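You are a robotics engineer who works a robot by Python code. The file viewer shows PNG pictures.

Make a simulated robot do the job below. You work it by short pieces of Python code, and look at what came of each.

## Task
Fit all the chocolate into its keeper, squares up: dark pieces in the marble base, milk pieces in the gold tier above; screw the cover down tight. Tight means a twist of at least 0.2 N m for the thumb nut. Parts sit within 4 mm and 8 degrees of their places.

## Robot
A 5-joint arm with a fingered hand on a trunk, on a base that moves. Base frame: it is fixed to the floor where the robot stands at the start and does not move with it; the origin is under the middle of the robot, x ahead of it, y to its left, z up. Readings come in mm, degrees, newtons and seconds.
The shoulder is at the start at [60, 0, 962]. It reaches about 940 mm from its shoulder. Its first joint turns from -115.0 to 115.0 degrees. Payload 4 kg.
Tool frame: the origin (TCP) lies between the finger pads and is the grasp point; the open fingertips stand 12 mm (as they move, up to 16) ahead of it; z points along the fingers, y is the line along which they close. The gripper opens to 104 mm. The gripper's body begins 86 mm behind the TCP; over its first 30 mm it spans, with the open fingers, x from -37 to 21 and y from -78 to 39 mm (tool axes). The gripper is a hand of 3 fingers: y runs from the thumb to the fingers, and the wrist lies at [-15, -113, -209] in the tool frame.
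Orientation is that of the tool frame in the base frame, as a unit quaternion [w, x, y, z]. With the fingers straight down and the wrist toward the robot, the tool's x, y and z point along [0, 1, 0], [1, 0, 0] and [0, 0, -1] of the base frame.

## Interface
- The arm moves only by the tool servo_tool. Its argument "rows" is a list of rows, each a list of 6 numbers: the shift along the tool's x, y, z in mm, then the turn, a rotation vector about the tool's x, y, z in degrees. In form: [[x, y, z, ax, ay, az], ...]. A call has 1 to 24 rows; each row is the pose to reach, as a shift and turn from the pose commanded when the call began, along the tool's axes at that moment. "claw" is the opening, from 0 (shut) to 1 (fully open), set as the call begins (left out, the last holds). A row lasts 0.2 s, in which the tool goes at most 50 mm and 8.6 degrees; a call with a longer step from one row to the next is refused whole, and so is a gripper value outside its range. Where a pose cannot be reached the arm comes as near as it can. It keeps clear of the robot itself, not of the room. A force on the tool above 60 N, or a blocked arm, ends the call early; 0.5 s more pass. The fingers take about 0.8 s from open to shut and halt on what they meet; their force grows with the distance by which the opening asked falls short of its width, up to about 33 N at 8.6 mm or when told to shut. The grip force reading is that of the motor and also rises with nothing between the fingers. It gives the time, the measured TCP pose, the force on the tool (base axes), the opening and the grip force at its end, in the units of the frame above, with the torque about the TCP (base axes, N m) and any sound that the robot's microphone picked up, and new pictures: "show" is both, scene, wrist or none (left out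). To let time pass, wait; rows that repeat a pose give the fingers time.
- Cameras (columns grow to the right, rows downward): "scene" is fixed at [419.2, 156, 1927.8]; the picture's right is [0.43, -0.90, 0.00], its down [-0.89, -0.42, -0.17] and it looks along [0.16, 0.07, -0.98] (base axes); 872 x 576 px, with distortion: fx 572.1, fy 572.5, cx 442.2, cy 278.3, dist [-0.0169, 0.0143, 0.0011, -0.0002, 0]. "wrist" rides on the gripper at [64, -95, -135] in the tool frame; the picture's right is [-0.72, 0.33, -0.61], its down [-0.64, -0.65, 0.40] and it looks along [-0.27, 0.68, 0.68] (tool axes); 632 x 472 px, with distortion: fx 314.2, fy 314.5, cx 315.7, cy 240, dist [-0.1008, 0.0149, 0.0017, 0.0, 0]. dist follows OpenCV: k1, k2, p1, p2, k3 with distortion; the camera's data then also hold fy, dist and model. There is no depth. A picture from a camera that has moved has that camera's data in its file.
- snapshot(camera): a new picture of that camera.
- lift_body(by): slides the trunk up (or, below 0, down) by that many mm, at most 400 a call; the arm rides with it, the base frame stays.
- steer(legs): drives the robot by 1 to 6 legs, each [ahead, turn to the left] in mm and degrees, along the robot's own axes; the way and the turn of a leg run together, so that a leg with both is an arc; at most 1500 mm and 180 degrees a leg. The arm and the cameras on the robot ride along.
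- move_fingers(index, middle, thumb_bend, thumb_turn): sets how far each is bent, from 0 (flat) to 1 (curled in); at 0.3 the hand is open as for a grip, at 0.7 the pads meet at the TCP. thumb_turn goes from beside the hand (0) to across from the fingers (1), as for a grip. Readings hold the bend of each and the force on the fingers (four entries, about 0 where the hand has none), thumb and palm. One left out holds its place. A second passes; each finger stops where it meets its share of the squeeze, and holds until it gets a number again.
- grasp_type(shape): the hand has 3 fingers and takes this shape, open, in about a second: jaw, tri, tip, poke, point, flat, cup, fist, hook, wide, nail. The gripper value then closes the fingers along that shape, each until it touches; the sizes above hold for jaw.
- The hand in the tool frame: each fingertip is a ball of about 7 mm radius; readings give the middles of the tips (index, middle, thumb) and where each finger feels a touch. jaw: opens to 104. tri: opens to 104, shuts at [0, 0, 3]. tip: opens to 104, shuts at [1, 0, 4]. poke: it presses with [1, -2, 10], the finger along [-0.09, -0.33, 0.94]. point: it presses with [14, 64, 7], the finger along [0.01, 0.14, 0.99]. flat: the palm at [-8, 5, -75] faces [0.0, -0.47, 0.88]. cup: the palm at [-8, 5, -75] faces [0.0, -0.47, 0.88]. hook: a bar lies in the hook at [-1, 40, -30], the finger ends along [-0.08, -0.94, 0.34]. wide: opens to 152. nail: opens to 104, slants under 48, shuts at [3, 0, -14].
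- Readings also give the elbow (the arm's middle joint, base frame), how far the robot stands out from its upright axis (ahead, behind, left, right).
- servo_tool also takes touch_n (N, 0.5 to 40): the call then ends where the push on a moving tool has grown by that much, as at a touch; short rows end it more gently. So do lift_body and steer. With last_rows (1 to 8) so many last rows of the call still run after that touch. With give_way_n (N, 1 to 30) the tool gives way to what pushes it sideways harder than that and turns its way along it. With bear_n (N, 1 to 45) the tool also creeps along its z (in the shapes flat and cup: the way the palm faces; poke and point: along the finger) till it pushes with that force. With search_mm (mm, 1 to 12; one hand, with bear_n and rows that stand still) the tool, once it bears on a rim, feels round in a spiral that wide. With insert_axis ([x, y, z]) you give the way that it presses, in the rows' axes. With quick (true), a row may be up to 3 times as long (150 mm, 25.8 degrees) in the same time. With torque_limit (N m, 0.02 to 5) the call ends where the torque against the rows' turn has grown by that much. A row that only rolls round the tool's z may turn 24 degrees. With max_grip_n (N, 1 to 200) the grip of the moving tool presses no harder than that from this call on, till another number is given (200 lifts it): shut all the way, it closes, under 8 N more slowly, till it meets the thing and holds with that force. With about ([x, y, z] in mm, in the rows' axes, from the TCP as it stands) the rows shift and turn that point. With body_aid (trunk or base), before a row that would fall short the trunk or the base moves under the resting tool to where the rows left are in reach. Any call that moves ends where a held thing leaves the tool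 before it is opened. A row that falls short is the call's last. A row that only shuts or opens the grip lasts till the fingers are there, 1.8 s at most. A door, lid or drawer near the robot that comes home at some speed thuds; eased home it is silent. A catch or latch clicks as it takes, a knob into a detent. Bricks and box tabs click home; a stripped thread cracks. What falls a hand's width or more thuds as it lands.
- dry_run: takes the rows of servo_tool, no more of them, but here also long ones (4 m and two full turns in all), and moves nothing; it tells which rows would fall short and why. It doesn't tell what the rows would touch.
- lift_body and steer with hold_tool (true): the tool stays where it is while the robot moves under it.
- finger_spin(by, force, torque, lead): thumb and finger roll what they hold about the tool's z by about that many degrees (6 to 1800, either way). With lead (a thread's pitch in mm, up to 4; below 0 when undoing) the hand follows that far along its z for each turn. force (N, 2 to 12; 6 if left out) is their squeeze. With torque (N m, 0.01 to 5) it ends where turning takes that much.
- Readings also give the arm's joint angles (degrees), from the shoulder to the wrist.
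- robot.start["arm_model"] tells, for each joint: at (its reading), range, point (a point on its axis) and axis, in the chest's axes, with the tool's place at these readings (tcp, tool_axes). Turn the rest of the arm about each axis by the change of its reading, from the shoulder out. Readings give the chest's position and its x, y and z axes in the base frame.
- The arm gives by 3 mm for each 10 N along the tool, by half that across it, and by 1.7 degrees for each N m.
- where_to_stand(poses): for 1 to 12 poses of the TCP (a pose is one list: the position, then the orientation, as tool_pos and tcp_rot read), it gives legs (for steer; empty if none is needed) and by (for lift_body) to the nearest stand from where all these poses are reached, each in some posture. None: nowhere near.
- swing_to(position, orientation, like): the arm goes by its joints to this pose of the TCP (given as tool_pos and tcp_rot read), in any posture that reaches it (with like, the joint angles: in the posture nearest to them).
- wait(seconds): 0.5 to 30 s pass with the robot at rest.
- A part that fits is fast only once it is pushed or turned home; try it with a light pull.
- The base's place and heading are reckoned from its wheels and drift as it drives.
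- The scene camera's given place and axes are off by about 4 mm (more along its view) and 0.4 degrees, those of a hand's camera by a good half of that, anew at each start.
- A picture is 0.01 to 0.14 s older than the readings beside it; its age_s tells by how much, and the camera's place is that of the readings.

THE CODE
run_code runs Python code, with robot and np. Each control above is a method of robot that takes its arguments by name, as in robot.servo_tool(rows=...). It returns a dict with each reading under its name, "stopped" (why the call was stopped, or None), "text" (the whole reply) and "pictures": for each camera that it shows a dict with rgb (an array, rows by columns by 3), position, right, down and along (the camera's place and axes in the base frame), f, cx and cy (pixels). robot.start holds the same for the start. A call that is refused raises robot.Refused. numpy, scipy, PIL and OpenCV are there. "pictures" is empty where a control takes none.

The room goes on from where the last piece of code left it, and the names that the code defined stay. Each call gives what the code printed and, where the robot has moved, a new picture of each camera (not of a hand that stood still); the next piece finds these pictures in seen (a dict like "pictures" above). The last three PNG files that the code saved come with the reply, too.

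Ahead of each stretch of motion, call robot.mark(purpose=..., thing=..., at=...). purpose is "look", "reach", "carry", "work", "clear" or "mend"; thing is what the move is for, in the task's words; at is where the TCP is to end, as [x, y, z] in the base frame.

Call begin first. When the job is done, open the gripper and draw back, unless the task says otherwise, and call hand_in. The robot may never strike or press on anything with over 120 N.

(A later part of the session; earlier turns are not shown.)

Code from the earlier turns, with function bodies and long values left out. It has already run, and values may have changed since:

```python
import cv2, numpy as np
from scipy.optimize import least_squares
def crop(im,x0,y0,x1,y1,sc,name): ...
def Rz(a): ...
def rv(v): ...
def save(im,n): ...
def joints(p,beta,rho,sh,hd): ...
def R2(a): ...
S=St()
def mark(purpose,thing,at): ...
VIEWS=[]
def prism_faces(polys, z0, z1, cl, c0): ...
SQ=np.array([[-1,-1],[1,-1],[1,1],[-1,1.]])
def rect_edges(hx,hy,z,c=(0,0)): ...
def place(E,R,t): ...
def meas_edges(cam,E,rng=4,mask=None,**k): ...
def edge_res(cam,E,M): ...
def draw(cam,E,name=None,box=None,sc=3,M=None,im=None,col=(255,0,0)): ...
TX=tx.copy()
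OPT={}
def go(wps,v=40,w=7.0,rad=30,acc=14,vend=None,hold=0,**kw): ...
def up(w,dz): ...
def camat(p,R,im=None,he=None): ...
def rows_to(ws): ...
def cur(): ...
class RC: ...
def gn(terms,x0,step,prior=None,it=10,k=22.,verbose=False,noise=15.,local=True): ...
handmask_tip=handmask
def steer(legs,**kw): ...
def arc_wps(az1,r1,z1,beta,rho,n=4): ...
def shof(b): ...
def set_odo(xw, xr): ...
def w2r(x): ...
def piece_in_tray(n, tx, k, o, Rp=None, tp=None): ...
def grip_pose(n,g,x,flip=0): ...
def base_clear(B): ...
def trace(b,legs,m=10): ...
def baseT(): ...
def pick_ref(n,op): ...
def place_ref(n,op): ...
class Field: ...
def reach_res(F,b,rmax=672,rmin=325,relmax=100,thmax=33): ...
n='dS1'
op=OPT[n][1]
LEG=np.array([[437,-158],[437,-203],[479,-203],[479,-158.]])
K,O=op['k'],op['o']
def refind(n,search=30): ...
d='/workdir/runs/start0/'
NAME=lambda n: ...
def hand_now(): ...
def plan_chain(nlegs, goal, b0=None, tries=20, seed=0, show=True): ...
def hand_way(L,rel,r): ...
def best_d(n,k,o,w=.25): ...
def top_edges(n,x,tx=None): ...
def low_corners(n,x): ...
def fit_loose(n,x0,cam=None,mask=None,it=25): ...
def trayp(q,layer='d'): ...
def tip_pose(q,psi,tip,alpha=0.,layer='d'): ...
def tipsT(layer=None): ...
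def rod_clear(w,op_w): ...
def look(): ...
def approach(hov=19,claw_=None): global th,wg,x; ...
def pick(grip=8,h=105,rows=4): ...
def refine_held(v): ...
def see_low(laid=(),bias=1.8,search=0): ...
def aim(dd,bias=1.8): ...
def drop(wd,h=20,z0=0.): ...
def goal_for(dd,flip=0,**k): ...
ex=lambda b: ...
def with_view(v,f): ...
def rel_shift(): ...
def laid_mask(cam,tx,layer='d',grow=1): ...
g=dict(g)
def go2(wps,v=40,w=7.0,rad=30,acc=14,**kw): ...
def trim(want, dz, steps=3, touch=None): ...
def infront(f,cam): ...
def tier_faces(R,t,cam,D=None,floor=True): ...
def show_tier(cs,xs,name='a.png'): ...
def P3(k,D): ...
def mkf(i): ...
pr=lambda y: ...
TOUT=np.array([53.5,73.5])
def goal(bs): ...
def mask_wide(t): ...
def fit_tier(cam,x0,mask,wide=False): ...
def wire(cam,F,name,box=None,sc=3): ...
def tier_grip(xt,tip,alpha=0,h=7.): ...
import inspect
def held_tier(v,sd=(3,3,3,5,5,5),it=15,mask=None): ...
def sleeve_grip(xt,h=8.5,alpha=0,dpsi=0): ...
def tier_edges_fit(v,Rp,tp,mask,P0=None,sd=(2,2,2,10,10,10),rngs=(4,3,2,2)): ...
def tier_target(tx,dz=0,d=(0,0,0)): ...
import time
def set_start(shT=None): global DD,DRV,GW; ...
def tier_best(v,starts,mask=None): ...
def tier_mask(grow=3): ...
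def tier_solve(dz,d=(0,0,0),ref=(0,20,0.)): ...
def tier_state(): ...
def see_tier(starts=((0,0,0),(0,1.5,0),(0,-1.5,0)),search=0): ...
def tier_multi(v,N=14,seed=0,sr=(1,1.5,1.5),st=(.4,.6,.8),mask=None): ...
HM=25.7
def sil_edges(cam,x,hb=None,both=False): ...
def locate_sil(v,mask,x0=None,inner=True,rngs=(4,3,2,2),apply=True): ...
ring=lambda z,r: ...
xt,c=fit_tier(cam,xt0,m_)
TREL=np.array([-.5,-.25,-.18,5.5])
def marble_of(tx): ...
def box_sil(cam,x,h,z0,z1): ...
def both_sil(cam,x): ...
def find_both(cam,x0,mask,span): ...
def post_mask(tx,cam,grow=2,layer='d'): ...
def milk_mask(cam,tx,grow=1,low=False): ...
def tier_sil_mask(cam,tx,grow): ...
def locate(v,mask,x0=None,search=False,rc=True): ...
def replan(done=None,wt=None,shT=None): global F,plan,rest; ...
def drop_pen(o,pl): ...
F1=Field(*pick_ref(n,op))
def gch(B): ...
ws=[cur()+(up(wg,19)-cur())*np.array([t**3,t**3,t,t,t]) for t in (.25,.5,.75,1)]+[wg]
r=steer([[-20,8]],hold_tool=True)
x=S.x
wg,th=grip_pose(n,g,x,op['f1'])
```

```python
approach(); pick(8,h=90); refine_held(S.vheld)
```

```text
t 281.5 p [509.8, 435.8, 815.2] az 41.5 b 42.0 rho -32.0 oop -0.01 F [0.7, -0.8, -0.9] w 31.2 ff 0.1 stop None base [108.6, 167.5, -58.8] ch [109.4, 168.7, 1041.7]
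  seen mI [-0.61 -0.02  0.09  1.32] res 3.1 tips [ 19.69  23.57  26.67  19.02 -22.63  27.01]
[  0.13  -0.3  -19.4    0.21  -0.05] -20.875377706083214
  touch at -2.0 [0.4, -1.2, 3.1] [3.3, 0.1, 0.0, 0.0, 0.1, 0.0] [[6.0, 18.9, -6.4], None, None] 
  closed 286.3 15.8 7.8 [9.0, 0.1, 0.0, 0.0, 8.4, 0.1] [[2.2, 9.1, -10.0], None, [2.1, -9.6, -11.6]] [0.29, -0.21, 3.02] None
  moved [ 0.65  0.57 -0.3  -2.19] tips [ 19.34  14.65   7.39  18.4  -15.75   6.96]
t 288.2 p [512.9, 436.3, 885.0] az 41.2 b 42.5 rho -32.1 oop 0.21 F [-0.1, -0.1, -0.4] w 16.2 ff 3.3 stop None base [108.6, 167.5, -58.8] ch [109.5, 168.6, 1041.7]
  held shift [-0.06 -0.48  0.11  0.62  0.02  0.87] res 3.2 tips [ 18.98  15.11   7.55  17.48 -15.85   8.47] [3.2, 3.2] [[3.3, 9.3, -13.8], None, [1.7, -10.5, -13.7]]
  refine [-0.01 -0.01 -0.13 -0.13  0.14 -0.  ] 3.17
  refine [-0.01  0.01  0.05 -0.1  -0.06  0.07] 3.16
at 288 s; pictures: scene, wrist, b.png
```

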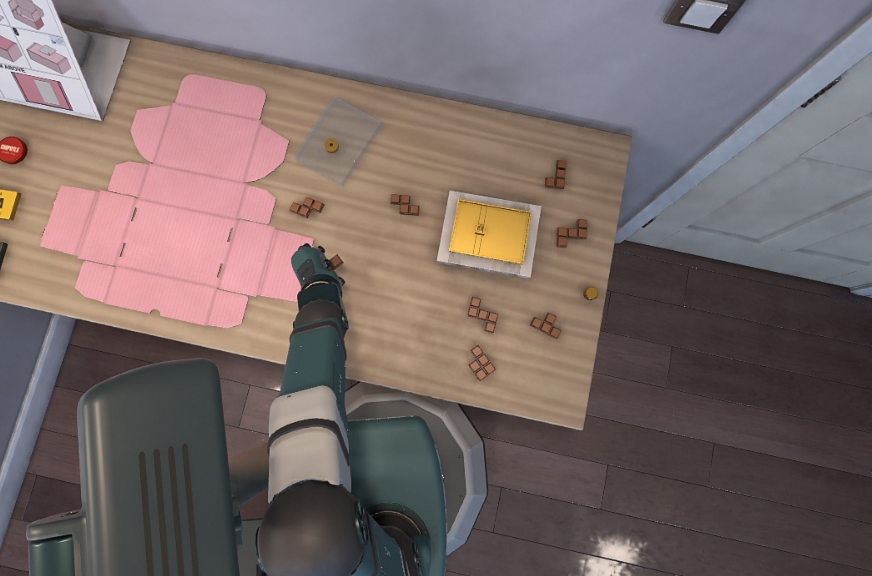

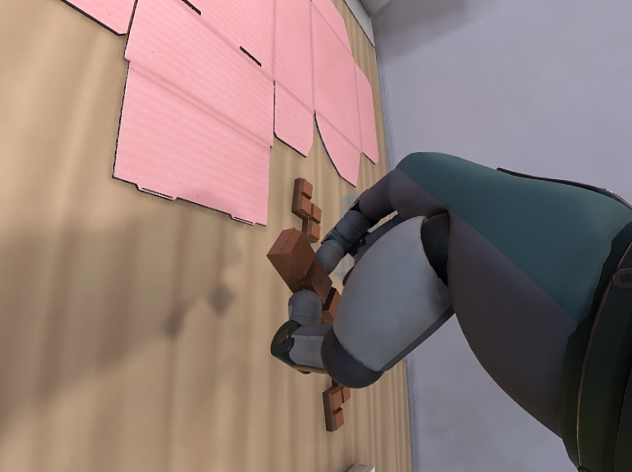

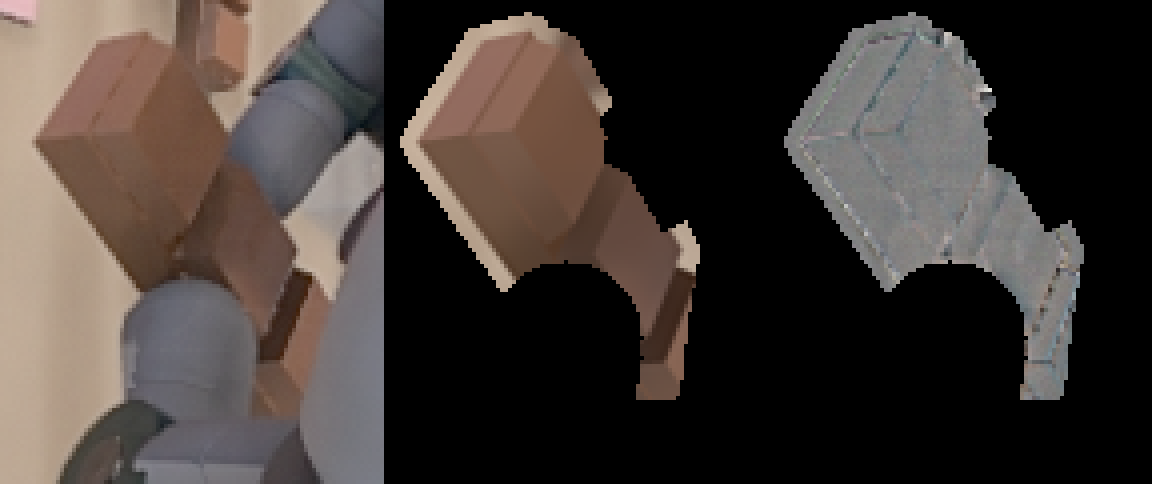

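```python
dd=best_d(n,K,O); gl,tg=goal_for(dd,relmax=95)
def FF(k,i): return Field(*pick_ref(k,OPT[k][i])),Field(*place_ref(k,OPT[k][i]))
Z2a,Z2b=FF('mZ2',1); S2a,S2b=FF('mS2',2); La,Lb=FF('mL',1)
def link(Fa,Fb,ba,bb,w=1.0,**k): return np.r_[reach_res(Fa,ba,relmax=95,**k),reach_res(Fb,bb,relmax=95,**k),(Fa(shof(ba))[0]-Fb(shof(bb))[0])*w]
def gch(B): return np.r_[gl(B[0]),link(Z2a,Z2b,B[0],B[1]),link(S2a,S2b,B[1],B[2]),reach_res(La,B[2],relmax=95,thmax=28)]
res_=[]
for nl in ([2,1,1],[2,2,1]):
    Lc,Bc,c=plan_chain(nl,gch,tries=14); res_.append((Lc,Bc,c)); print([np.round(F_(shof(b)),0) for F_,b in ((Z2a,Bc[0]),(Z2b,Bc[1]),(S2a,Bc[1]),(S2b,Bc[2]),(La,Bc[2]))])
def gch2(B): return np.r_[gl(B[0]),link(Z2a,Z2b,B[0],B[1]),link(S2a,S2b,B[1],B[1],w=.4),reach_res(La,B[1],relmax=95,thmax=28)]
Lc,Bc,c=plan_chain([2,1],gch2,tries=14); res_.append((Lc,Bc,c)); print([np.round(F_(shof(b)),0) for F_,b in ((Z2a,Bc[0]),(Z2b,Bc[1]),(S2a,Bc[1]),(S2b,Bc[1]),(La,Bc[1]))])
def gch3(B): return np.r_[gl(B[0]),link(S2a,S2b,B[0],B[0],w=.4),link(Z2a,Z2b,B[0],B[1]),reach_res(La,B[1],relmax=95,thmax=28)]
Lc,Bc,c=plan_chain([2,1],gch3,tries=14); res_.append((Lc,Bc,c)); print([np.round(F_(shof(b)),0) for F_,b in ((S2a,Bc[0]),(S2b,Bc[0]),(Z2a,Bc[0]),(Z2b,Bc[1]),(La,Bc[1]))])
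```

```text
best [-0.08  0.11  0.03] {'x+': 1.44, 'y-': 1.47}
  cost 28.6 [[-2536.0, 263.0], [-922.0, -19.0], [-124.0, -88.0], [1.0, 50.0]] ends [[620.0, -564.0, 170.0], [685.0, -656.0, 81.0], [685.0, -655.0, 131.0]] sh [[561.0, -554.0], [694.0, -597.0], [646.0, -610.0]] goal [-0.2, 0.0, 0.0, 0.0, 0.9, 0.0, 0.0, 0.0, 0.0, 0.0, 0.0, 0.0, 0.0, 0.0, 0.0, 4.0, 0.6, 0.0, 0.0, 0.0, 0.0, 0.0, 0.0, 0.0, 0.0, 0.0, -0.0, 0.0, 0.0, 0.0, 0.0, 0.1] clear 4
[array([  1., 422.,  88.]), array([ -3., 503.,  87.]), array([-10., 674.,  84.]), array([-10., 538.,  79.]), array([-28., 436.,  64.])]
  cost 8.2 [[-468.0, 192.0], [-1065.0, 15.0], [6.0, -64.0], [227.0, -30.0], [-69.0, 3.0]] ends [[514.0, -821.0, 133.0], [642.0, -632.0, 40.0], [591.0, -677.0, 42.0]] sh [[473.0, -777.0], [689.0, -594.0], [635.0, -637.0]] goal [-0.0, 0.0, 0.0, 0.0, 0.0, 0.0, 0.0, 0.0, 0.0, 0.0, 0.0, 0.0, 0.0, 0.0, 0.0, 0.0, 0.0, 0.0, 0.0, 0.0, 0.0, 0.0, 0.0, 0.0, 0.0, 0.0, -0.0, 0.0, 0.0, 0.0, 0.0, 0.0] clear 4
[array([ -4., 652.,  82.]), array([ -4., 501.,  87.]), array([-11., 672.,  84.]), array([-11., 567.,  78.]), array([-28., 466.,  64.])]
  cost 8.9 [[-568.0, 200.0], [-1053.0, 4.0], [396.0, -124.0]] ends [[511.0, -823.0, 130.0], [632.0, -524.0, 6.0]] sh [[473.0, -777.0], [692.0, -517.0]] goal [-0.0, 0.0, 0.0, 0.0, 0.0, 0.0, 0.0, 0.0, 0.0, 0.0, 0.0, 0.0, 0.0, 0.0, 0.0, 0.1, 0.0, 0.0, 0.0, 0.0, 0.0, 0.0, 0.0, 0.0, 0.0, 0.0, -1.1, 0.0, 0.0, 0.0, 0.0, 0.0] clear 4
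[array([ -4., 652.,  82.]), array([ -4., 425.,  87.]), array([-11., 596.,  83.]), array([ -8., 441.,  81.]), array([-28., 333.,  64.])]
  cost 15.8 [[-1286.0, 224.0], [-1015.0, 19.0], [-186.0, -112.0]] ends [[610.0, -589.0, 169.0], [671.0, -735.0, 57.0]] sh [[551.0, -578.0], [704.0, -685.0]] goal [-0.3, 0.0, 0.0, 0.0, 0.2, 0.3, 0.0, 0.0, 0.0, 0.0, 0.0, 0.0, 0.0, 0.0, 0.0, -0.6, 0.0, 0.0, 0.0, 0.0, 0.0, 0.0, 0.0, 0.0, 0.0, 0.0, 2.5, 0.0, 0.0, 0.0, 0.0, 0.0] clear 3
[array([-19., 673.,  74.]), array([-18., 525.,  71.]), array([ -0., 446.,  87.]), array([ -3., 591.,  89.]), array([-20., 495.,  71.])]
at 288 s; pictures: none, as the robot has not moved
```

```python
def plan_chain2(nlegs,goal,init,b0=None,tries=6,seed=0,jit=.5):
    b0=baseT() if b0 is None else np.array(b0,float); rs=np.random.RandomState(seed); N=sum(nlegs); ends=np.cumsum(nlegs)*10-1
    def res(x):
        L=x.reshape(-1,2)*[100,20]; B=trace(b0,L)
        return np.r_[goal(B[ends]),np.minimum(base_clear(B)-4,0)/2,np.sqrt(np.hypot(L[:,0],20)/600),np.sqrt(np.hypot(L[:,1],5)/120)]
    x0=(np.array(init,float)/[100,20]).ravel()
    o=min([least_squares(res,x0+rs.randn(2*N)*jit*(i>0),max_nfev=150) for i in range(tries)],key=lambda o:o.cost); L=o.x.reshape(-1,2)*[100,20]; B=trace(b0,L); gr=goal(B[ends])
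    print('  cost %.1f'%(2*o.cost+.5*N),L.round().tolist(),'ends',B[ends].round().tolist(),'sh',[shof(b).round().tolist() for b in B[ends]],'goal',{i:round(float(v),1) for i,v in enumerate(gr) if abs(v)>.15},'clear %.0f'%base_clear(B).min())
    return L,B[ends],2*o.cost+.5*N
I0=[[420,-25],[620,95]]
A=plan_chain2([2,1,1],gch,I0+[[180,10],[-40,0]]); print([np.round(F_(shof(b)),0) for F_,b in ((Z2a,A[1][0]),(Z2b,A[1][1]),(S2a,A[1][1]),(S2b,A[1][2]),(La,A[1][2]))])
B_=plan_chain2([2,1],gch2,I0+[[180,30]]); print([np.round(F_(shof(b)),0) for F_,b in ((Z2a,B_[1][0]),(Z2b,B_[1][1]),(S2a,B_[1][1]),(S2b,B_[1][1]),(La,B_[1][1]))])
C_=plan_chain2([2,1],gch3,I0+[[180,0]]); print([np.round(F_(shof(b)),0) for F_,b in ((S2a,C_[1][0]),(S2b,C_[1][0]),(Z2a,C_[1][0]),(Z2b,C_[1][1]),(La,C_[1][1]))])
```

```text
cost 8766.5 [[505.0, -44.0], [1255.0, 223.0], [-347.0, -105.0], [110.0, -16.0]] ends [[253.0, -795.0, -23.0], [698.0, -467.0, 89.0], [556.0, -648.0, 15.0]] sh [[309.0, -818.0], [699.0, -407.0], [614.0, -633.0]] goal {0: -50.7, 1: 27.7, 5: 13.1, 11: 2.9, 15: -8.2, 26: 0.6, 31: 2.0} clear -57
[array([-12., 724.,  72.]), array([ -4., 314.,  87.]), array([-12., 484.,  83.]), array([-12., 566.,  77.]), array([-30., 468.,  62.])]
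  cost 8728.5 [[497.0, -45.0], [1260.0, 222.0], [-1056.0, -205.0]] ends [[250.0, -789.0, -23.0], [691.0, -564.0, 74.0]] sh [[305.0, -813.0], [708.0, -506.0]] goal {0: -52.8, 1: 27.2, 5: 12.2, 15: -9.6, 26: -1.2, 28: 1.6} clear -56
[array([-12., 721.,  71.]), array([ -3., 413.,  89.]), array([-10., 584.,  85.]), array([ -7., 428.,  83.]), array([-27., 319.,  65.])]
  cost 12819.6 [[428.0, -40.0], [1119.0, 207.0], [-1265.0, -103.0]] ends [[271.0, -679.0, -25.0], [699.0, -561.0, 78.0]] sh [[326.0, -704.0], [711.0, -502.0]] goal {0: -70.0, 1: 1.6, 5: 45.8, 10: 11.7, 15: -0.5, 18: 0.2, 26: -10.8, 28: 3.0} clear -54
[array([-30., 855.,  64.]), array([-29., 719.,  60.]), array([-13., 610.,  70.]), array([ -2., 409.,  89.]), array([-27., 313.,  65.])]
at 288 s; pictures: none, as the robot has not moved
```

```python
src=inspect.getsource(plan_chain2).replace('np.cumsum(nlegs)*10-1','np.cumsum(nlegs)*len(trace(b0,[[1,1]]))-1'); open(d+'/lib34.py','w').write(src); exec(src)
A=plan_chain2([2,1,1],gch,I0+[[180,10],[-40,0]]); print([np.round(F_(shof(b)),0) for F_,b in ((Z2a,A[1][0]),(Z2b,A[1][1]),(S2a,A[1][1]),(S2b,A[1][2]),(La,A[1][2]))])
B_=plan_chain2([2,1],gch2,I0+[[180,30]]); print([np.round(F_(shof(b)),0) for F_,b in ((Z2a,B_[1][0]),(Z2b,B_[1][1]),(S2a,B_[1][1]),(S2b,B_[1][1]),(La,B_[1][1]))])
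C_=plan_chain2([2,1],gch3,I0+[[180,0]]); print([np.round(F_(shof(b)),0) for F_,b in ((S2a,C_[1][0]),(S2b,C_[1][0]),(Z2a,C_[1][0]),(Z2b,C_[1][1]),(La,C_[1][1]))])
```

```text
cost 35.7 [[266.0, -84.0], [1380.0, 190.0], [289.0, 13.0], [-87.0, -34.0]] ends [[422.0, -809.0, 32.0], [646.0, -628.0, 45.0], [571.0, -669.0, 11.0]] sh [[472.0, -777.0], [689.0, -586.0], [630.0, -657.0]] goal {} clear -3
[array([ -4., 652.,  82.]), array([ -4., 493.,  87.]), array([-11., 664.,  84.]), array([-11., 587.,  78.]), array([-27., 487.,  64.])]
  cost 34.4 [[277.0, -87.0], [1461.0, 199.0], [339.0, 18.0]] ends [[427.0, -809.0, 38.0], [659.0, -564.0, 56.0]] sh [[474.0, -773.0], [693.0, -515.0]] goal {26: -1.1} clear -3
[array([ -4., 648.,  82.]), array([ -4., 422.,  87.]), array([-11., 593.,  84.]), array([ -8., 438.,  81.]), array([-28., 330.,  64.])]
  cost 34.1 [[272.0, -87.0], [1576.0, 225.0], [197.0, -59.0]] ends [[526.0, -630.0, 64.0], [682.0, -525.0, 4.0]] sh [[552.0, -577.0], [742.0, -520.0]] goal {15: -0.6} clear -3
[array([-19., 672.,  74.]), array([-18., 524.,  71.]), array([ -0., 445.,  87.]), array([ -0., 428.,  92.]), array([-22., 325.,  69.])]
at 288 s; pictures: none, as the robot has not moved
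```

```python
src=src.replace('base_clear(B)-4','base_clear(B)-mg').replace('jit=.5','jit=.5,mg=4'); open(d+'/lib34.py','w').write(src); exec(src)
I0=[[150,-25],[420,20],[480,75]]; print(base_clear(baseT()[None]),LEG)
B_=plan_chain2([3,1],gch2,I0+[[180,30]],mg=-3); print([np.round(F_(shof(b)),0) for F_,b in ((Z2a,B_[1][0]),(Z2b,B_[1][1]),(S2a,B_[1][1]),(S2b,B_[1][1]),(La,B_[1][1]))])
C_=plan_chain2([3,1],gch3,I0+[[180,0]],mg=-3); print([np.round(F_(shof(b)),0) for F_,b in ((S2a,C_[1][0]),(S2b,C_[1][0]),(Z2a,C_[1][0]),(Z2b,C_[1][1]),(La,C_[1][1]))])
C2=plan_chain2([2,1],gch3,[[300,-40],[800,110],[180,0]],mg=-3); print([np.round(F_(shof(b)),0) for F_,b in ((S2a,C2[1][0]),(S2b,C2[1][0]),(Z2a,C2[1][0]),(Z2b,C2[1][1]),(La,C2[1][1]))])
```

```text
[4.12] [[ 437. -158.]
 [ 437. -203.]
 [ 479. -203.]
 [ 479. -158.]]
  cost 7.0 [[27.0, -24.0], [229.0, -1.0], [691.0, 90.0], [196.0, 25.0]] ends [[474.0, -614.0, -10.0], [669.0, -604.0, 15.0]] sh [[533.0, -624.0], [727.0, -588.0]] goal {26: -1.4} clear -3
[array([ -1., 493.,  85.]), array([ -1., 495.,  90.]), array([ -9., 665.,  87.]), array([ -5., 508.,  85.]), array([-21., 395.,  70.])]
  cost 5.4 [[85.0, -29.0], [180.0, 2.0], [679.0, 105.0], [190.0, -0.0]] ends [[504.0, -552.0, 5.0], [693.0, -537.0, 4.0]] sh [[564.0, -548.0], [753.0, -533.0]] goal {15: -0.6} clear -3
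[array([-19., 641.,  75.]), array([-17., 493.,  70.]), array([  1., 416.,  88.]), array([  1., 440.,  93.]), array([-20., 335.,  71.])]
  cost 5.1 [[146.0, -40.0], [798.0, 112.0], [192.0, 0.0]] ends [[493.0, -573.0, -2.0], [685.0, -581.0, -2.0]] sh [[553.0, -576.0], [745.0, -583.0]] goal {15: -0.6} clear -3
[array([-19., 671.,  74.]), array([-18., 523.,  71.]), array([ -0., 444.,  87.]), array([ -0., 490.,  92.]), array([-20., 387.,  72.])]
at 288 s; pictures: none, as the robot has not moved
```

```python
def gch3(B): return np.r_[gl(B[0]),link(S2a,S2b,B[0],B[0],w=.4,rmax=650),link(Z2a,Z2b,B[0],B[1]),reach_res(La,B[1],relmax=95,thmax=28)]
C2=plan_chain2([2,1],gch3,[[146,-40],[798,112],[190,0]],mg=-3); L=C2[0][:2]
def ride(L,tg,relmax=95,carry=True):
    B=np.vstack([baseT(),trace(baseT(),L)]); h0=hand_now(); best=None
    for rel in np.arange(-95,relmax+.1,2.5):
        for r in np.arange(470,811,10):
            hand=np.array([60,0])+R2(rel)@[r,0]; a=np.radians(B[:,2]); H=B[:,:2]+np.c_[hand[0]*np.cos(a)-hand[1]*np.sin(a),hand[0]*np.sin(a)+hand[1]*np.cos(a)]
            off=np.hypot(np.maximum(440-H[:,0],0),np.maximum(-200-H[:,1],0)); c=((off/(350 if carry else 3000))**2).sum()+(np.maximum(H[:,0]-935,0)**2).sum()/16+np.linalg.norm(hand-h0)/600+np.linalg.norm(H[-1]-tg)/600
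            if best is None or c<best[0]: best=(c,rel,r)
    print('  ride',best); hand_way(L,*best[1:]); return best[1:]
rel,r_=ride(L,tg); print(tg,hand_now())
```

```text
cost 5.1 [[157.0, -41.0], [790.0, 117.0], [190.0, 0.0]] ends [[502.0, -555.0, 2.0], [692.0, -547.0, 2.0]] sh [[562.0, -553.0], [751.0, -545.0]] goal {15: -0.6} clear -3
  ride (np.float64(0.5340266840247829), np.float64(95.0), np.int64(480))
  hand way [[612.0, 261.0], [634.0, 85.0], [612.0, -92.0], [569.0, -214.0], [577.0, -147.0], [538.0, -92.0]] max x 634 base clear -3
[773.8  -34.59] [-20.7 483.7]
at 288 s; pictures: none, as the robot has not moved
```

```python
def over_place(dd,z=888,flip=0,back=0):
    # swing over the place by the wheels' reckoning, well above the rod
    S.tx=np.r_[w2r(TX[:4]),TX[4:]]; wp,tilt=aim(dd,0); w=wp.copy(); w[2]=z; print('  tilt %.1f'%tilt,w)
    dv=w[:2]-S.sh[:2]; go(arc_wps(np.degrees(np.arctan2(dv[1],dv[0])),np.linalg.norm(dv)-back,z,w[3],w[4],3),v=45,acc=12)
def show_loc(name='c.png'): draw(S.cam0,S.E,name,None,2,S.M)
steer(L); over_place(dd); see_low(bias=0,search=30); show_loc(); print(baseT())
```

```text
t 296.0 p [471.3, 28.4, 883.7] az 119.4 b 42.3 rho -32.1 oop 0.16 F [0.7, -0.1, -0.5] w 14.3 ff 3.3 stop None base [650.5, -418.3, 19.1] ch [650.5, -420.3, 1041.4]
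  tilt 1.5 [760.98 156.54 888.    42.54 -29.84]
t 298.7 p [758.7, 157.4, 887.6] az 85.2 b 42.3 rho -29.5 oop -0.09 F [0.4, 0.9, -0.3] w 14.0 ff 3.1 stop None base [650.5, -418.3, 19.1] ch [650.6, -420.2, 1041.4]
  held [-0.04 -0.39  0.01 -0.47  0.22  0.1 ] 3.75 [4.2, 4.1]
  tier moved [ 3.93 -0.22  0.38 -6.29] tilt [0.88 1.54] sd [0.04 0.06 0.03 0.13] res 0.20 n [72, 6, 7, 72, 52, 21, 36, 40]
   by its faces [-0.37 -0.56  0.08  1.69] 4.62
  raw [-6.09  2.71 65.06] est [-6.09  2.71 65.06] turn [ 0.89  1.8  -0.3 ] z 64.0..66.1
  tips [ 13.27 -41.99  72.94  12.59 -71.92  73.03]
[ 510.3  -560.36    3.85]
at 299 s; pictures: scene, wrist, b.png, a.png, c.png
```

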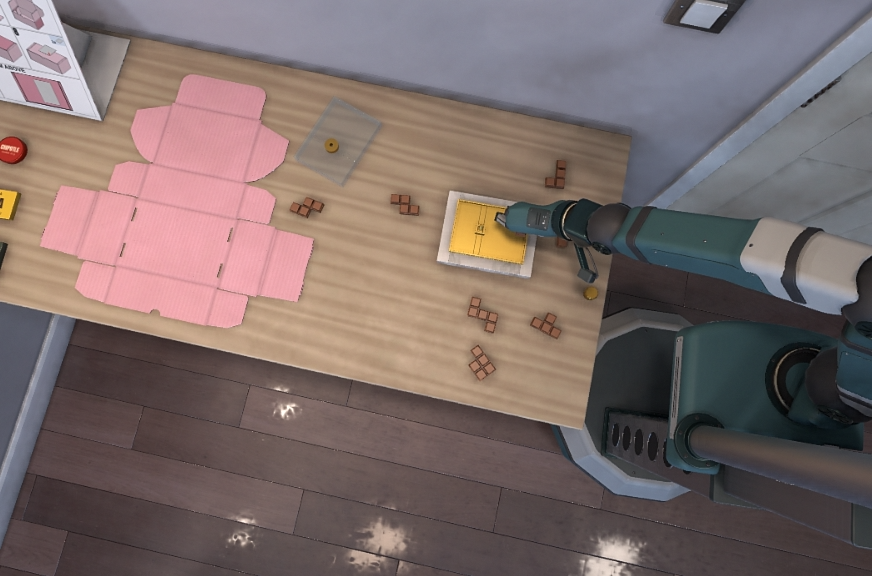

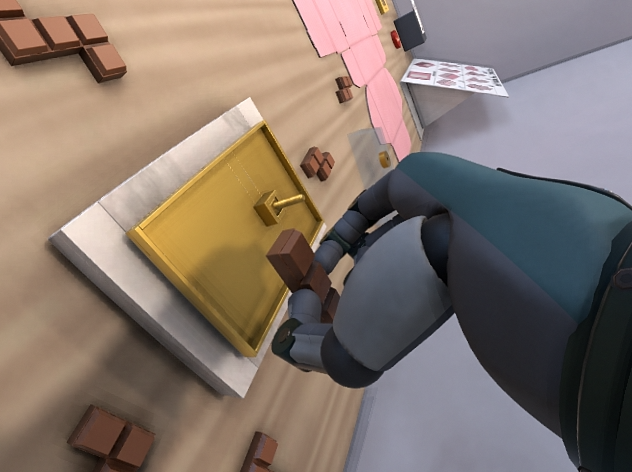

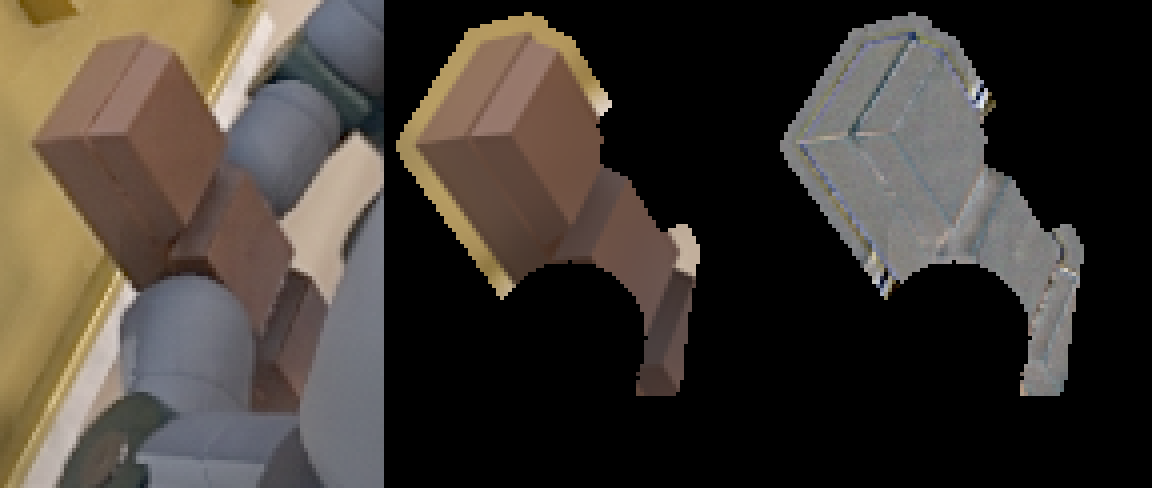

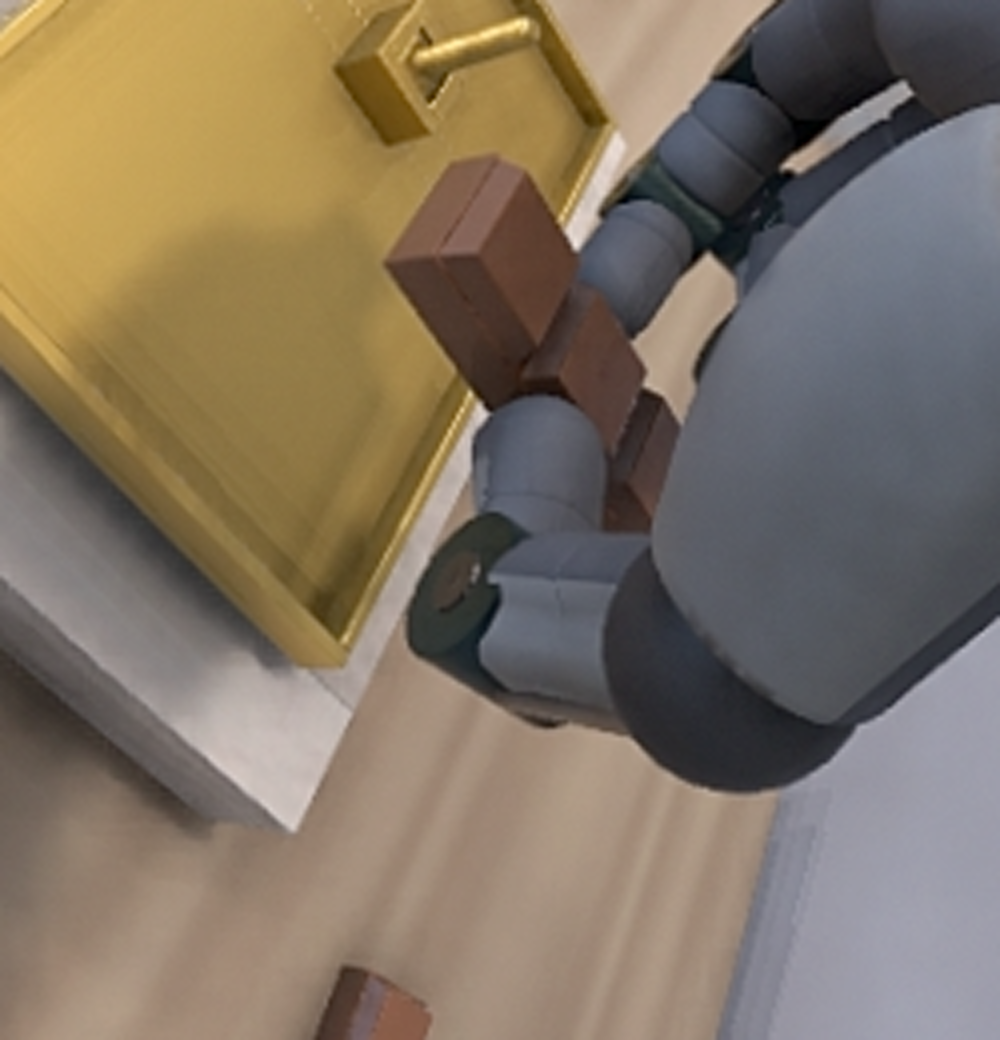

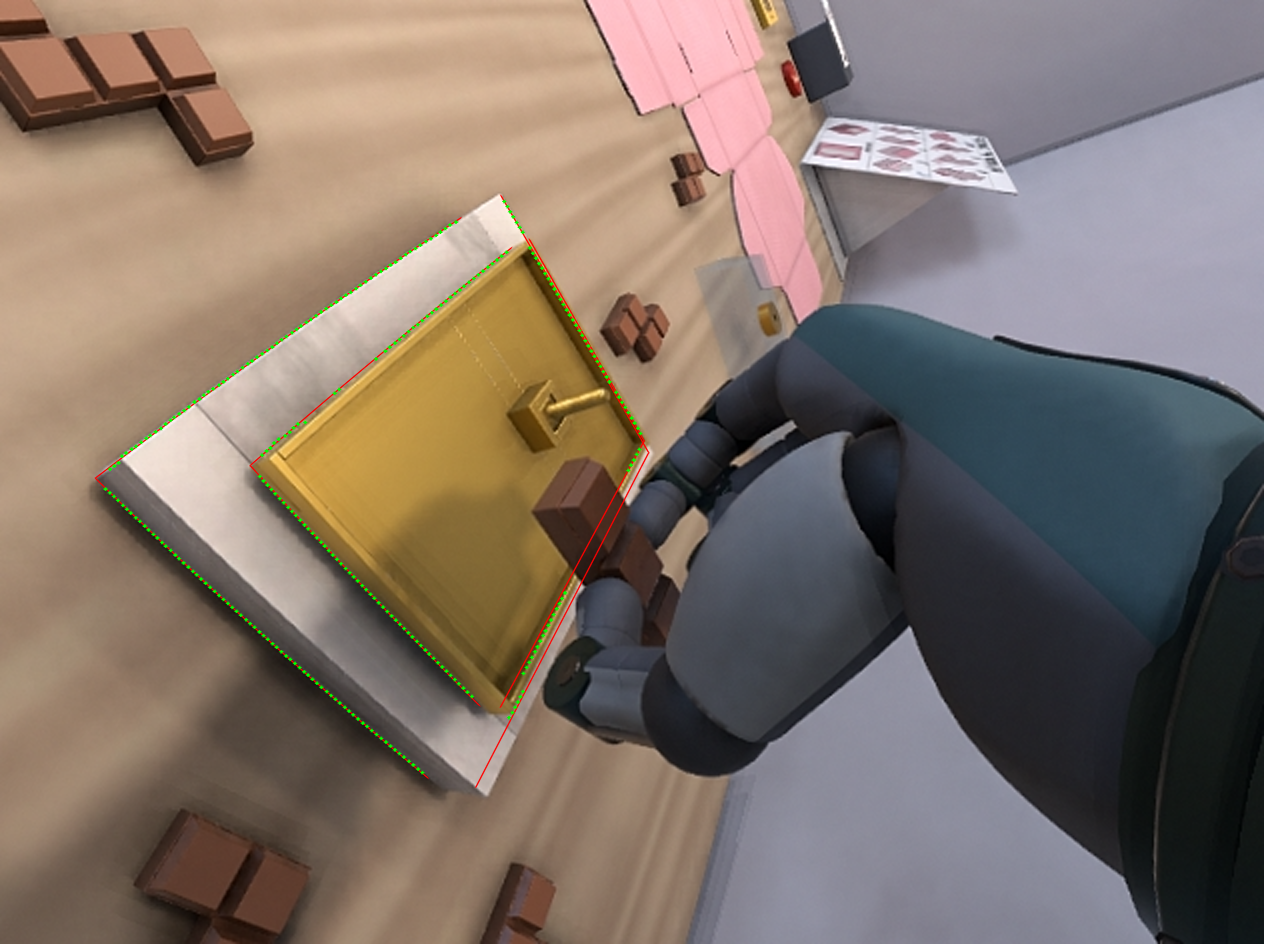

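```python
src=r'''
def keeper_faces(x,cam):
    m=marble_of(x); R=Rz(m[2]); t=np.r_[m[:2],m[3]]; cl=R.T@(cam.t-t); F=[]
    def patches(f,k):
        na=max(1,int(np.linalg.norm(f[1]-f[0])/30)); nb=max(1,int(np.linalg.norm(f[3]-f[0])/30)); P_=lambda i,j:f[0]+(f[1]-f[0])*i/na+(f[3]-f[0])*j/nb
        return [(np.array([P_(i,j),P_(i+1,j),P_(i+1,j+1),P_(i,j+1)]),k) for i in range(na) for j in range(nb)]
    for f,c in prism_faces([SQ*TX[6:8]],-HM,0,cl,1): F+=patches(f@R.T+t,1 if c==1 else 2)
    R=Rz(x[2]); t=np.r_[x[:2],x[3]+5.3]; cl=R.T@(cam.t-t)
    for f,c in prism_faces([SQ*TOUT],0,10,cl,1): F+=patches(f@R.T+t,3)
    return [(f,c) for f,c in F if infront(f,cam)]
def by_colour(cam,x0,mask):
    I=cam.im.astype(np.float32); c=cam.copy(); s=I.sum(-1)+30
    c.im=np.stack([128+900*((I[...,2]-I[...,0])/s+.1),128+900*((I[...,1]-I[...,2])/s-.05),.35*I.mean(-1)],-1); x=np.array(x0[:4],float); z0=x[3]
    for m in (9,5):
        T=RC(c,keeper_faces,x,mask=mask&milk_mask(cam,np.r_[x,TX[4:]],3,True),m=m,ss=3); x,sd,cc=gn([(T,[0,1,2,3])],x,[.5,.5,.35,.5],it=10,k=25,prior=lambda y:(y[3:]-z0)/2,local=False)
    S.Tc=T; return x
def locate(v,mask,x0=None,search=False,rc=True):
    cam=camat(S.p,S.R,v.im); x0=w2r(TX[:4]) if x0 is None else x0[:4]
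    if search: x0=find_both(cam,x0,mask,search)
    x0=by_colour(cam,x0,mask)
    Em,Et=both_sil(cam,x0); E=lambda y:place(Em+Et,rv([y[4],y[5],0])@Rz(y[2]),np.array([y[0],y[1],y[3]])); y0=np.r_[x0,0,0]; y=y0.copy()
    for rng in (2,2,1.5):
        tx=np.r_[y[:4],TX[4:]]; m=mask&milk_mask(cam,tx,0); EE=E(y)
        M=meas_edges(cam,EE[:4],rng,mask=m&tier_sil_mask(cam,tx,0),step=3)+meas_edges(cam,EE[4:],rng,mask=m,step=3)
        o=least_squares(lambda y:np.r_[edge_res(cam,E(y),M),(y-y0)/np.array([2,2,1,1,.08,.08])*.3],y,loss='cauchy',f_scale=.3); y=o.x
    S.M=M; S.E=E(y); S.cam0=cam; c=np.array([y[0],y[1],y[3]]); Q=rv([y[4],y[5],0]).T
    c2=cam.copy(); c2.R=Q@cam.R; c2.t=Q@(cam.t-c)+c; tx=np.r_[y[:4],TX[4:]]
    print('  tier moved',y[:4]-w2r(TX[:4]),'from colour',y[:4]-x0,'tilt',y[4:],'res %.2f n'%np.median(abs(o.fun)),[len(k[0]) for k in M])
    if rc:
        xt=np.r_[tx[:3],tx[3]+5.3]; T=RC(c2,lambda x,cc:tier_faces(Rz(x[2]),np.r_[x[:2],x[3]],cc),xt,mask=mask&milk_mask(c2,tx,1,True),m=3,ss=4); z0=xt[3]
        x,sd,c=gn([(T,[0,1,2,3])],xt,[.25,.25,.2,.3],it=12,k=30,prior=lambda y:(y[3:]-z0)/.3); e=x-xt; S.rc=np.r_[e[:2]@R2(tx[2]),e[2:]]; print('   by its faces',S.rc,'%.2f'%c)
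    set_odo(TX,tx); S.tx=tx; return tx,c2
'''
open(d+'/lib35.py','w').write(src); exec(src)
v=S.v; x0=S.tx[:4]+[-3,0,-.3,6.3]; t0=time.time(); tx,S.c2=locate(v,S.m,x0=x0,search=8); print(time.time()-t0,piece_in_tray(n,tx,K,O)); show_loc('a.png'); save(S.Tc.pic(S.tx[:4],1.5),'b.png')
```

```text
tier moved [ 0.61 -3.4  -0.19  5.17] from colour [ 0.08 -1.01  0.08  0.8 ] tilt [-0.14  0.41] res 0.08 n [2, 15, 6, 73, 54, 7, 11, 50]
   by its faces [-0.12  0.24  0.04 -0.42] 4.33
5.137458086013794 (array([-5.47,  6.17, 59.89]), array([ 0.88,  1.8 , -0.11]), (np.float64(58.81694971386912), np.float64(60.96814371295011)))
at 299 s; pictures: a.png, b.png
```

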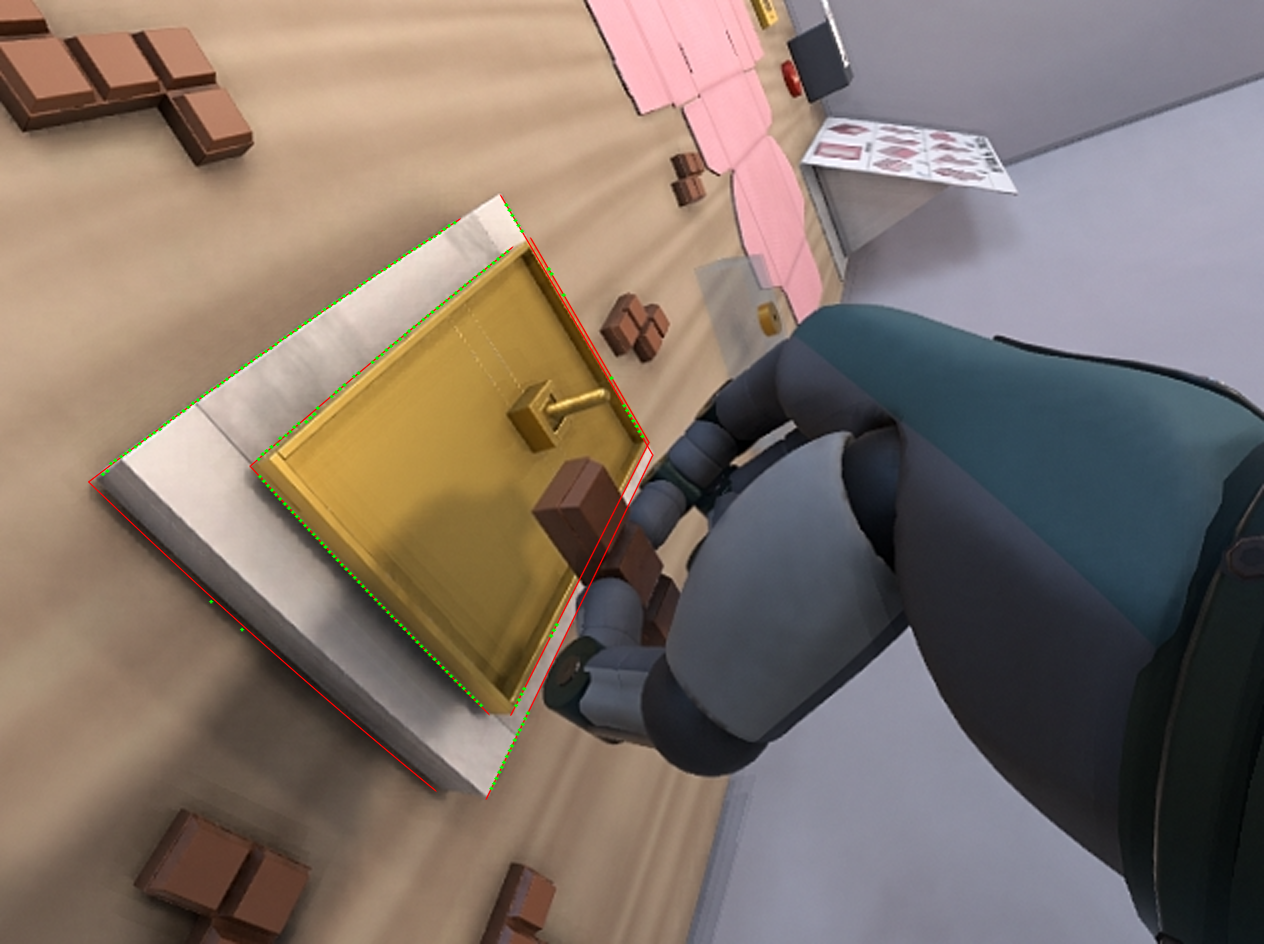

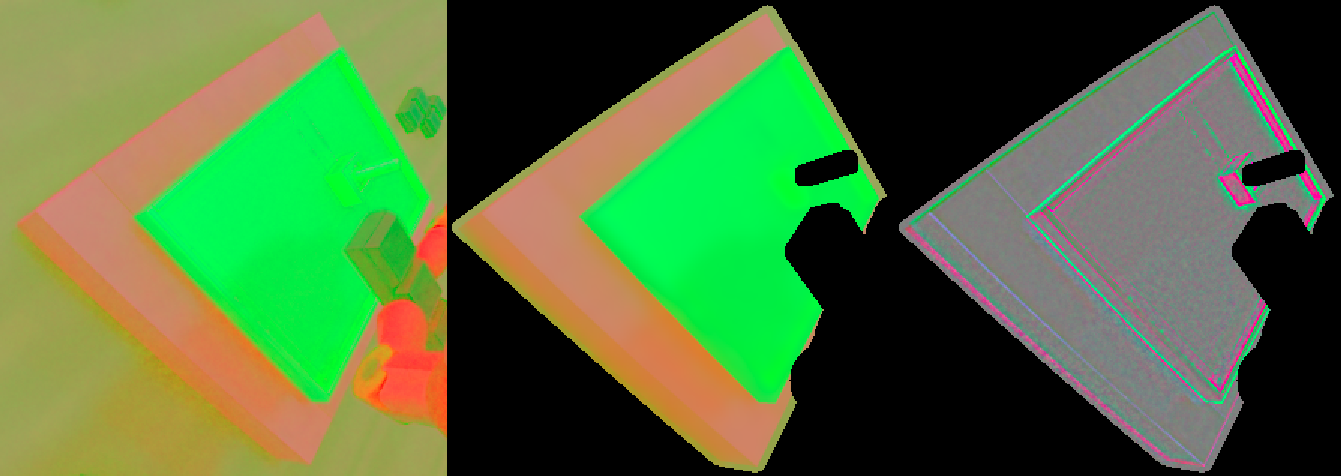

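```python
cam=S.c2; mm=marble_of(S.tx)
zs=np.arange(2,-32,-.5); ys=np.linspace(-45,55,40); X=np.array([[np.r_[mm[:2]+R2(mm[2])@[y_,-TX[7]],mm[3]+z] for y_ in ys] for z in zs]); p=cam.proj(X).astype(np.float32)
pr=cv2.remap(cam.im.astype(np.float32),p[...,0],p[...,1],cv2.INTER_CUBIC).mean(1)
for z,c in zip(zs,pr): print(z,c.round(),end=' | ')
crop(v.im,30,200,280,420,5,'a.png')
```

```text
2.0 [137. 128. 126.] | 1.5 [117. 109. 106.] | 1.0 [101.  93.  91.] | 0.5 [92. 84. 82.] | 0.0 [89. 82. 80.] | -0.5 [91. 84. 82.] | -1.0 [94. 86. 84.] | -1.5 [95. 87. 85.] | -2.0 [96. 88. 85.] | -2.5 [95. 88. 85.] | -3.0 [95. 87. 85.] | -3.5 [94. 87. 84.] | -4.0 [93. 85. 82.] | -4.5 [90. 83. 80.] | -5.0 [88. 81. 78.] | -5.5 [87. 80. 77.] | -6.0 [86. 78. 76.] | -6.5 [85. 78. 75.] | -7.0 [84. 77. 74.] | -7.5 [84. 76. 74.] | -8.0 [83. 76. 73.] | -8.5 [83. 75. 73.] | -9.0 [82. 75. 72.] | -9.5 [81. 74. 71.] | -10.0 [80. 73. 71.] | -10.5 [80. 73. 70.] | -11.0 [79. 72. 69.] | -11.5 [78. 71. 69.] | -12.0 [77. 70. 68.] | -12.5 [76. 70. 67.] | -13.0 [75. 69. 66.] | -13.5 [74. 68. 66.] | -14.0 [73. 67. 65.] | -14.5 [72. 66. 64.] | -15.0 [71. 65. 63.] | -15.5 [70. 64. 62.] | -16.0 [69. 64. 62.] | -16.5 [69. 63. 61.] | -17.0 [68. 63. 61.] | -17.5 [68. 63. 61.] | -18.0 [69. 63. 61.] | -18.5 [68. 63. 61.] | -19.0 [67. 61. 59.] | -19.5 [62. 57. 55.] | -20.0 [56. 50. 47.] | -20.5 [48. 42. 39.] | -21.0 [41. 36. 32.] | -21.5 [37. 31. 27.] | -22.0 [36. 30. 26.] | -22.5 [36. 30. 26.] | -23.0 [38. 32. 27.] | -23.5 [40. 33. 29.] | -24.0 [41. 35. 30.] | -24.5 [42. 35. 30.] | -25.0 [42. 35. 30.] | -25.5 [42. 35. 30.] | -26.0 [42. 35. 30.] | -26.5 [42. 35. 30.] | -27.0 [43. 36. 30.] | -27.5 [43. 36. 31.] | -28.0 [44. 37. 31.] | -28.5 [46. 38. 32.] | -29.0 [47. 40. 34.] | -29.5 [48. 41. 35.] | -30.0 [50. 42. 36.]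 | -30.5 [51. 43. 37.] | -31.0 [53. 44. 38.] | -31.5 [54. 45. 39.] |
at 299 s; pictures: a.png
```

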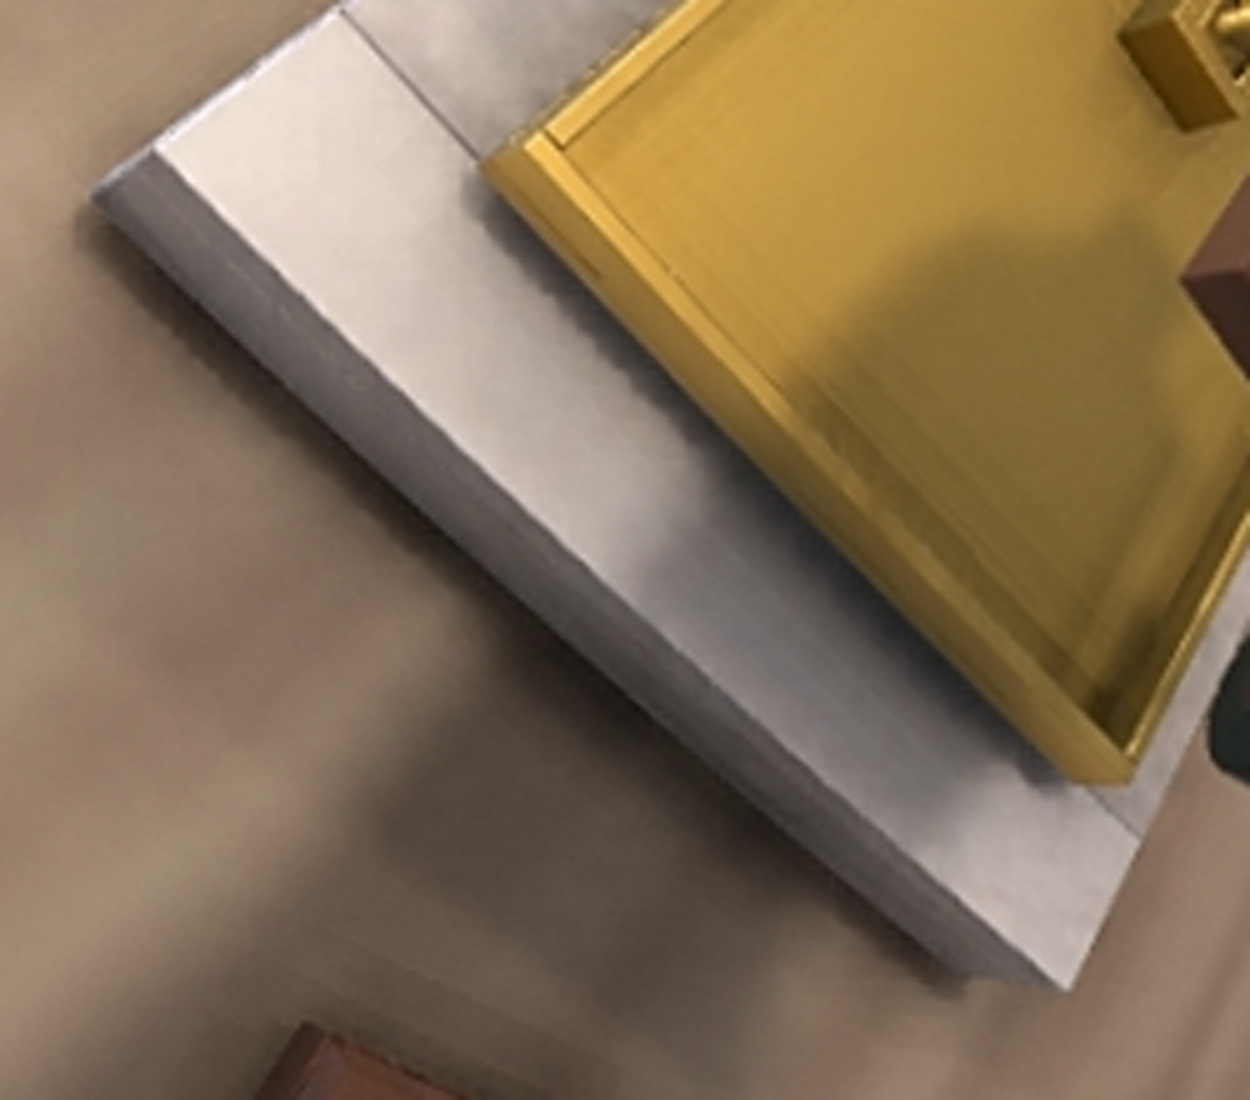

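```python
HM=22.5
vt=[w for w in VIEWS if w.kind=='wrist' and w.rd.get('shape')=='jaw'][-1]
def bundle(views,free=True):
    cams=[camat(w.p,w.Rt,w.im) for w,_,_ in views]
    def model(i,y,G_):
        cam=cams[i]; x=np.r_[y[:4]]; hm,tr=G_[0],G_[1:5]; yaw=x[2]-tr[2]; m=np.r_[x[:2]-R2(yaw)@tr[:2],yaw]
        if i not in sel: 
            cl=R2(-m[2])@(cam.t[:2]-m[:2]); sel[i]=[cl@nn-hh for nn,hh in zip([(0,-1),(1,0),(0,1),(-1,0)],[TX[7],TX[6],TX[7],TX[6]])]
            cl=R2(-x[2])@(cam.t[:2]-x[:2]); sel[i]+=[cl@nn-hh for nn,hh in zip([(0,-1),(1,0),(0,1),(-1,0)],[TOUT[1],TOUT[0],TOUT[1],TOUT[0]])]
        k=sel[i]; a1,a0=rect_edges(TX[6]+G_[5],TX[7]+G_[5],0),rect_edges(TX[6]+G_[5],TX[7]+G_[5],-hm); b1,b0=rect_edges(TOUT[0]+G_[6],TOUT[1]+G_[6],15.3),rect_edges(TOUT[0]+G_[6],TOUT[1]+G_[6],5.3)
        Em=[a0[j] if k[j]>0 else a1[j] for j in range(4)]+[a1[j] for j in range(4) if k[j]>35]; Et=[b0[j] if k[4+j]>0 else b1[j] for j in range(4)]
        Q=rv([y[4],y[5],0])@Rz(y[2]); t=np.array([y[0],y[1],y[3]]); return place(place(Em,Rz(-tr[2]),np.r_[-tr[:2],5.3-tr[3]]),Q,t),place(Et,Q,t)
    sel={}; G0=np.r_[HM,TREL,0,0]; z0=np.concatenate([G0]+[np.r_[x[:4],0,0] for _,_,x in views]); z=z0.copy(); sd=np.concatenate([[2,.5,.5,.5,.4,.2,.2]]+[[3,3,1,2,.1,.1]]*len(views))
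    for rng in (3,2,2):
        Ms=[]
        for i,(w,m,_) in enumerate(views):
            y=z[7+6*i:13+6*i]; Em,Et=model(i,y,z[:7]); Ms.append(meas_edges(cams[i],Em,rng,mask=m&tier_sil_mask(cams[i],np.r_[y[:4],TX[4:]],0),step=3)+meas_edges(cams[i],Et,rng,mask=m,step=3))
        f=lambda z:np.concatenate([edge_res(cams[i],sum(model(i,z[7+6*i:13+6*i],z[:7]),[]),Ms[i]) for i in range(len(views))]+[(z-z0)/sd*.3])
        o=least_squares(f,z,loss='cauchy',f_scale=.3); z=o.x
    print(z[:7],[(z-z0)[7+6*i:13+6*i] for i in range(len(views))],np.median(abs(o.fun)))
    for i in range(len(views)):
        E_=sum(model(i,z[7+6*i:13+6*i],z[:7]),[]); print([(len(m[0]),round(float(np.mean(edge_res(cams[i],[e],[m]))),2)) for e,m in zip(E_,Ms[i]) if len(m[0])])
    return z
z=bundle([(v,S.m,S.tx),(vt,handmask_tip(vt.rd['fingertips']),np.r_[xt[:3],xt[3]-5.3])])
```

```text
[21.35  0.36 -0.35 -0.17  4.86 -0.07  0.09] [array([ 0.37,  0.57, -0.06, -1.75, -0.72, -0.28]), array([ 0.25,  0.05,  0.02,  0.07,  0.04, -0.  ])] 0.06811942358444159
[(75, -0.0), (15, -0.0), (73, 0.01), (80, -0.0), (54, -0.0), (6, -0.12), (37, -0.01), (28, 0.11)]
[(33, 0.07), (47, -0.05), (69, 0.01), (70, -0.02), (29, -0.07), (38, 0.07), (43, 0.01), (46, 0.17)]
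at 299 s; pictures: none, as the robot has not moved
```

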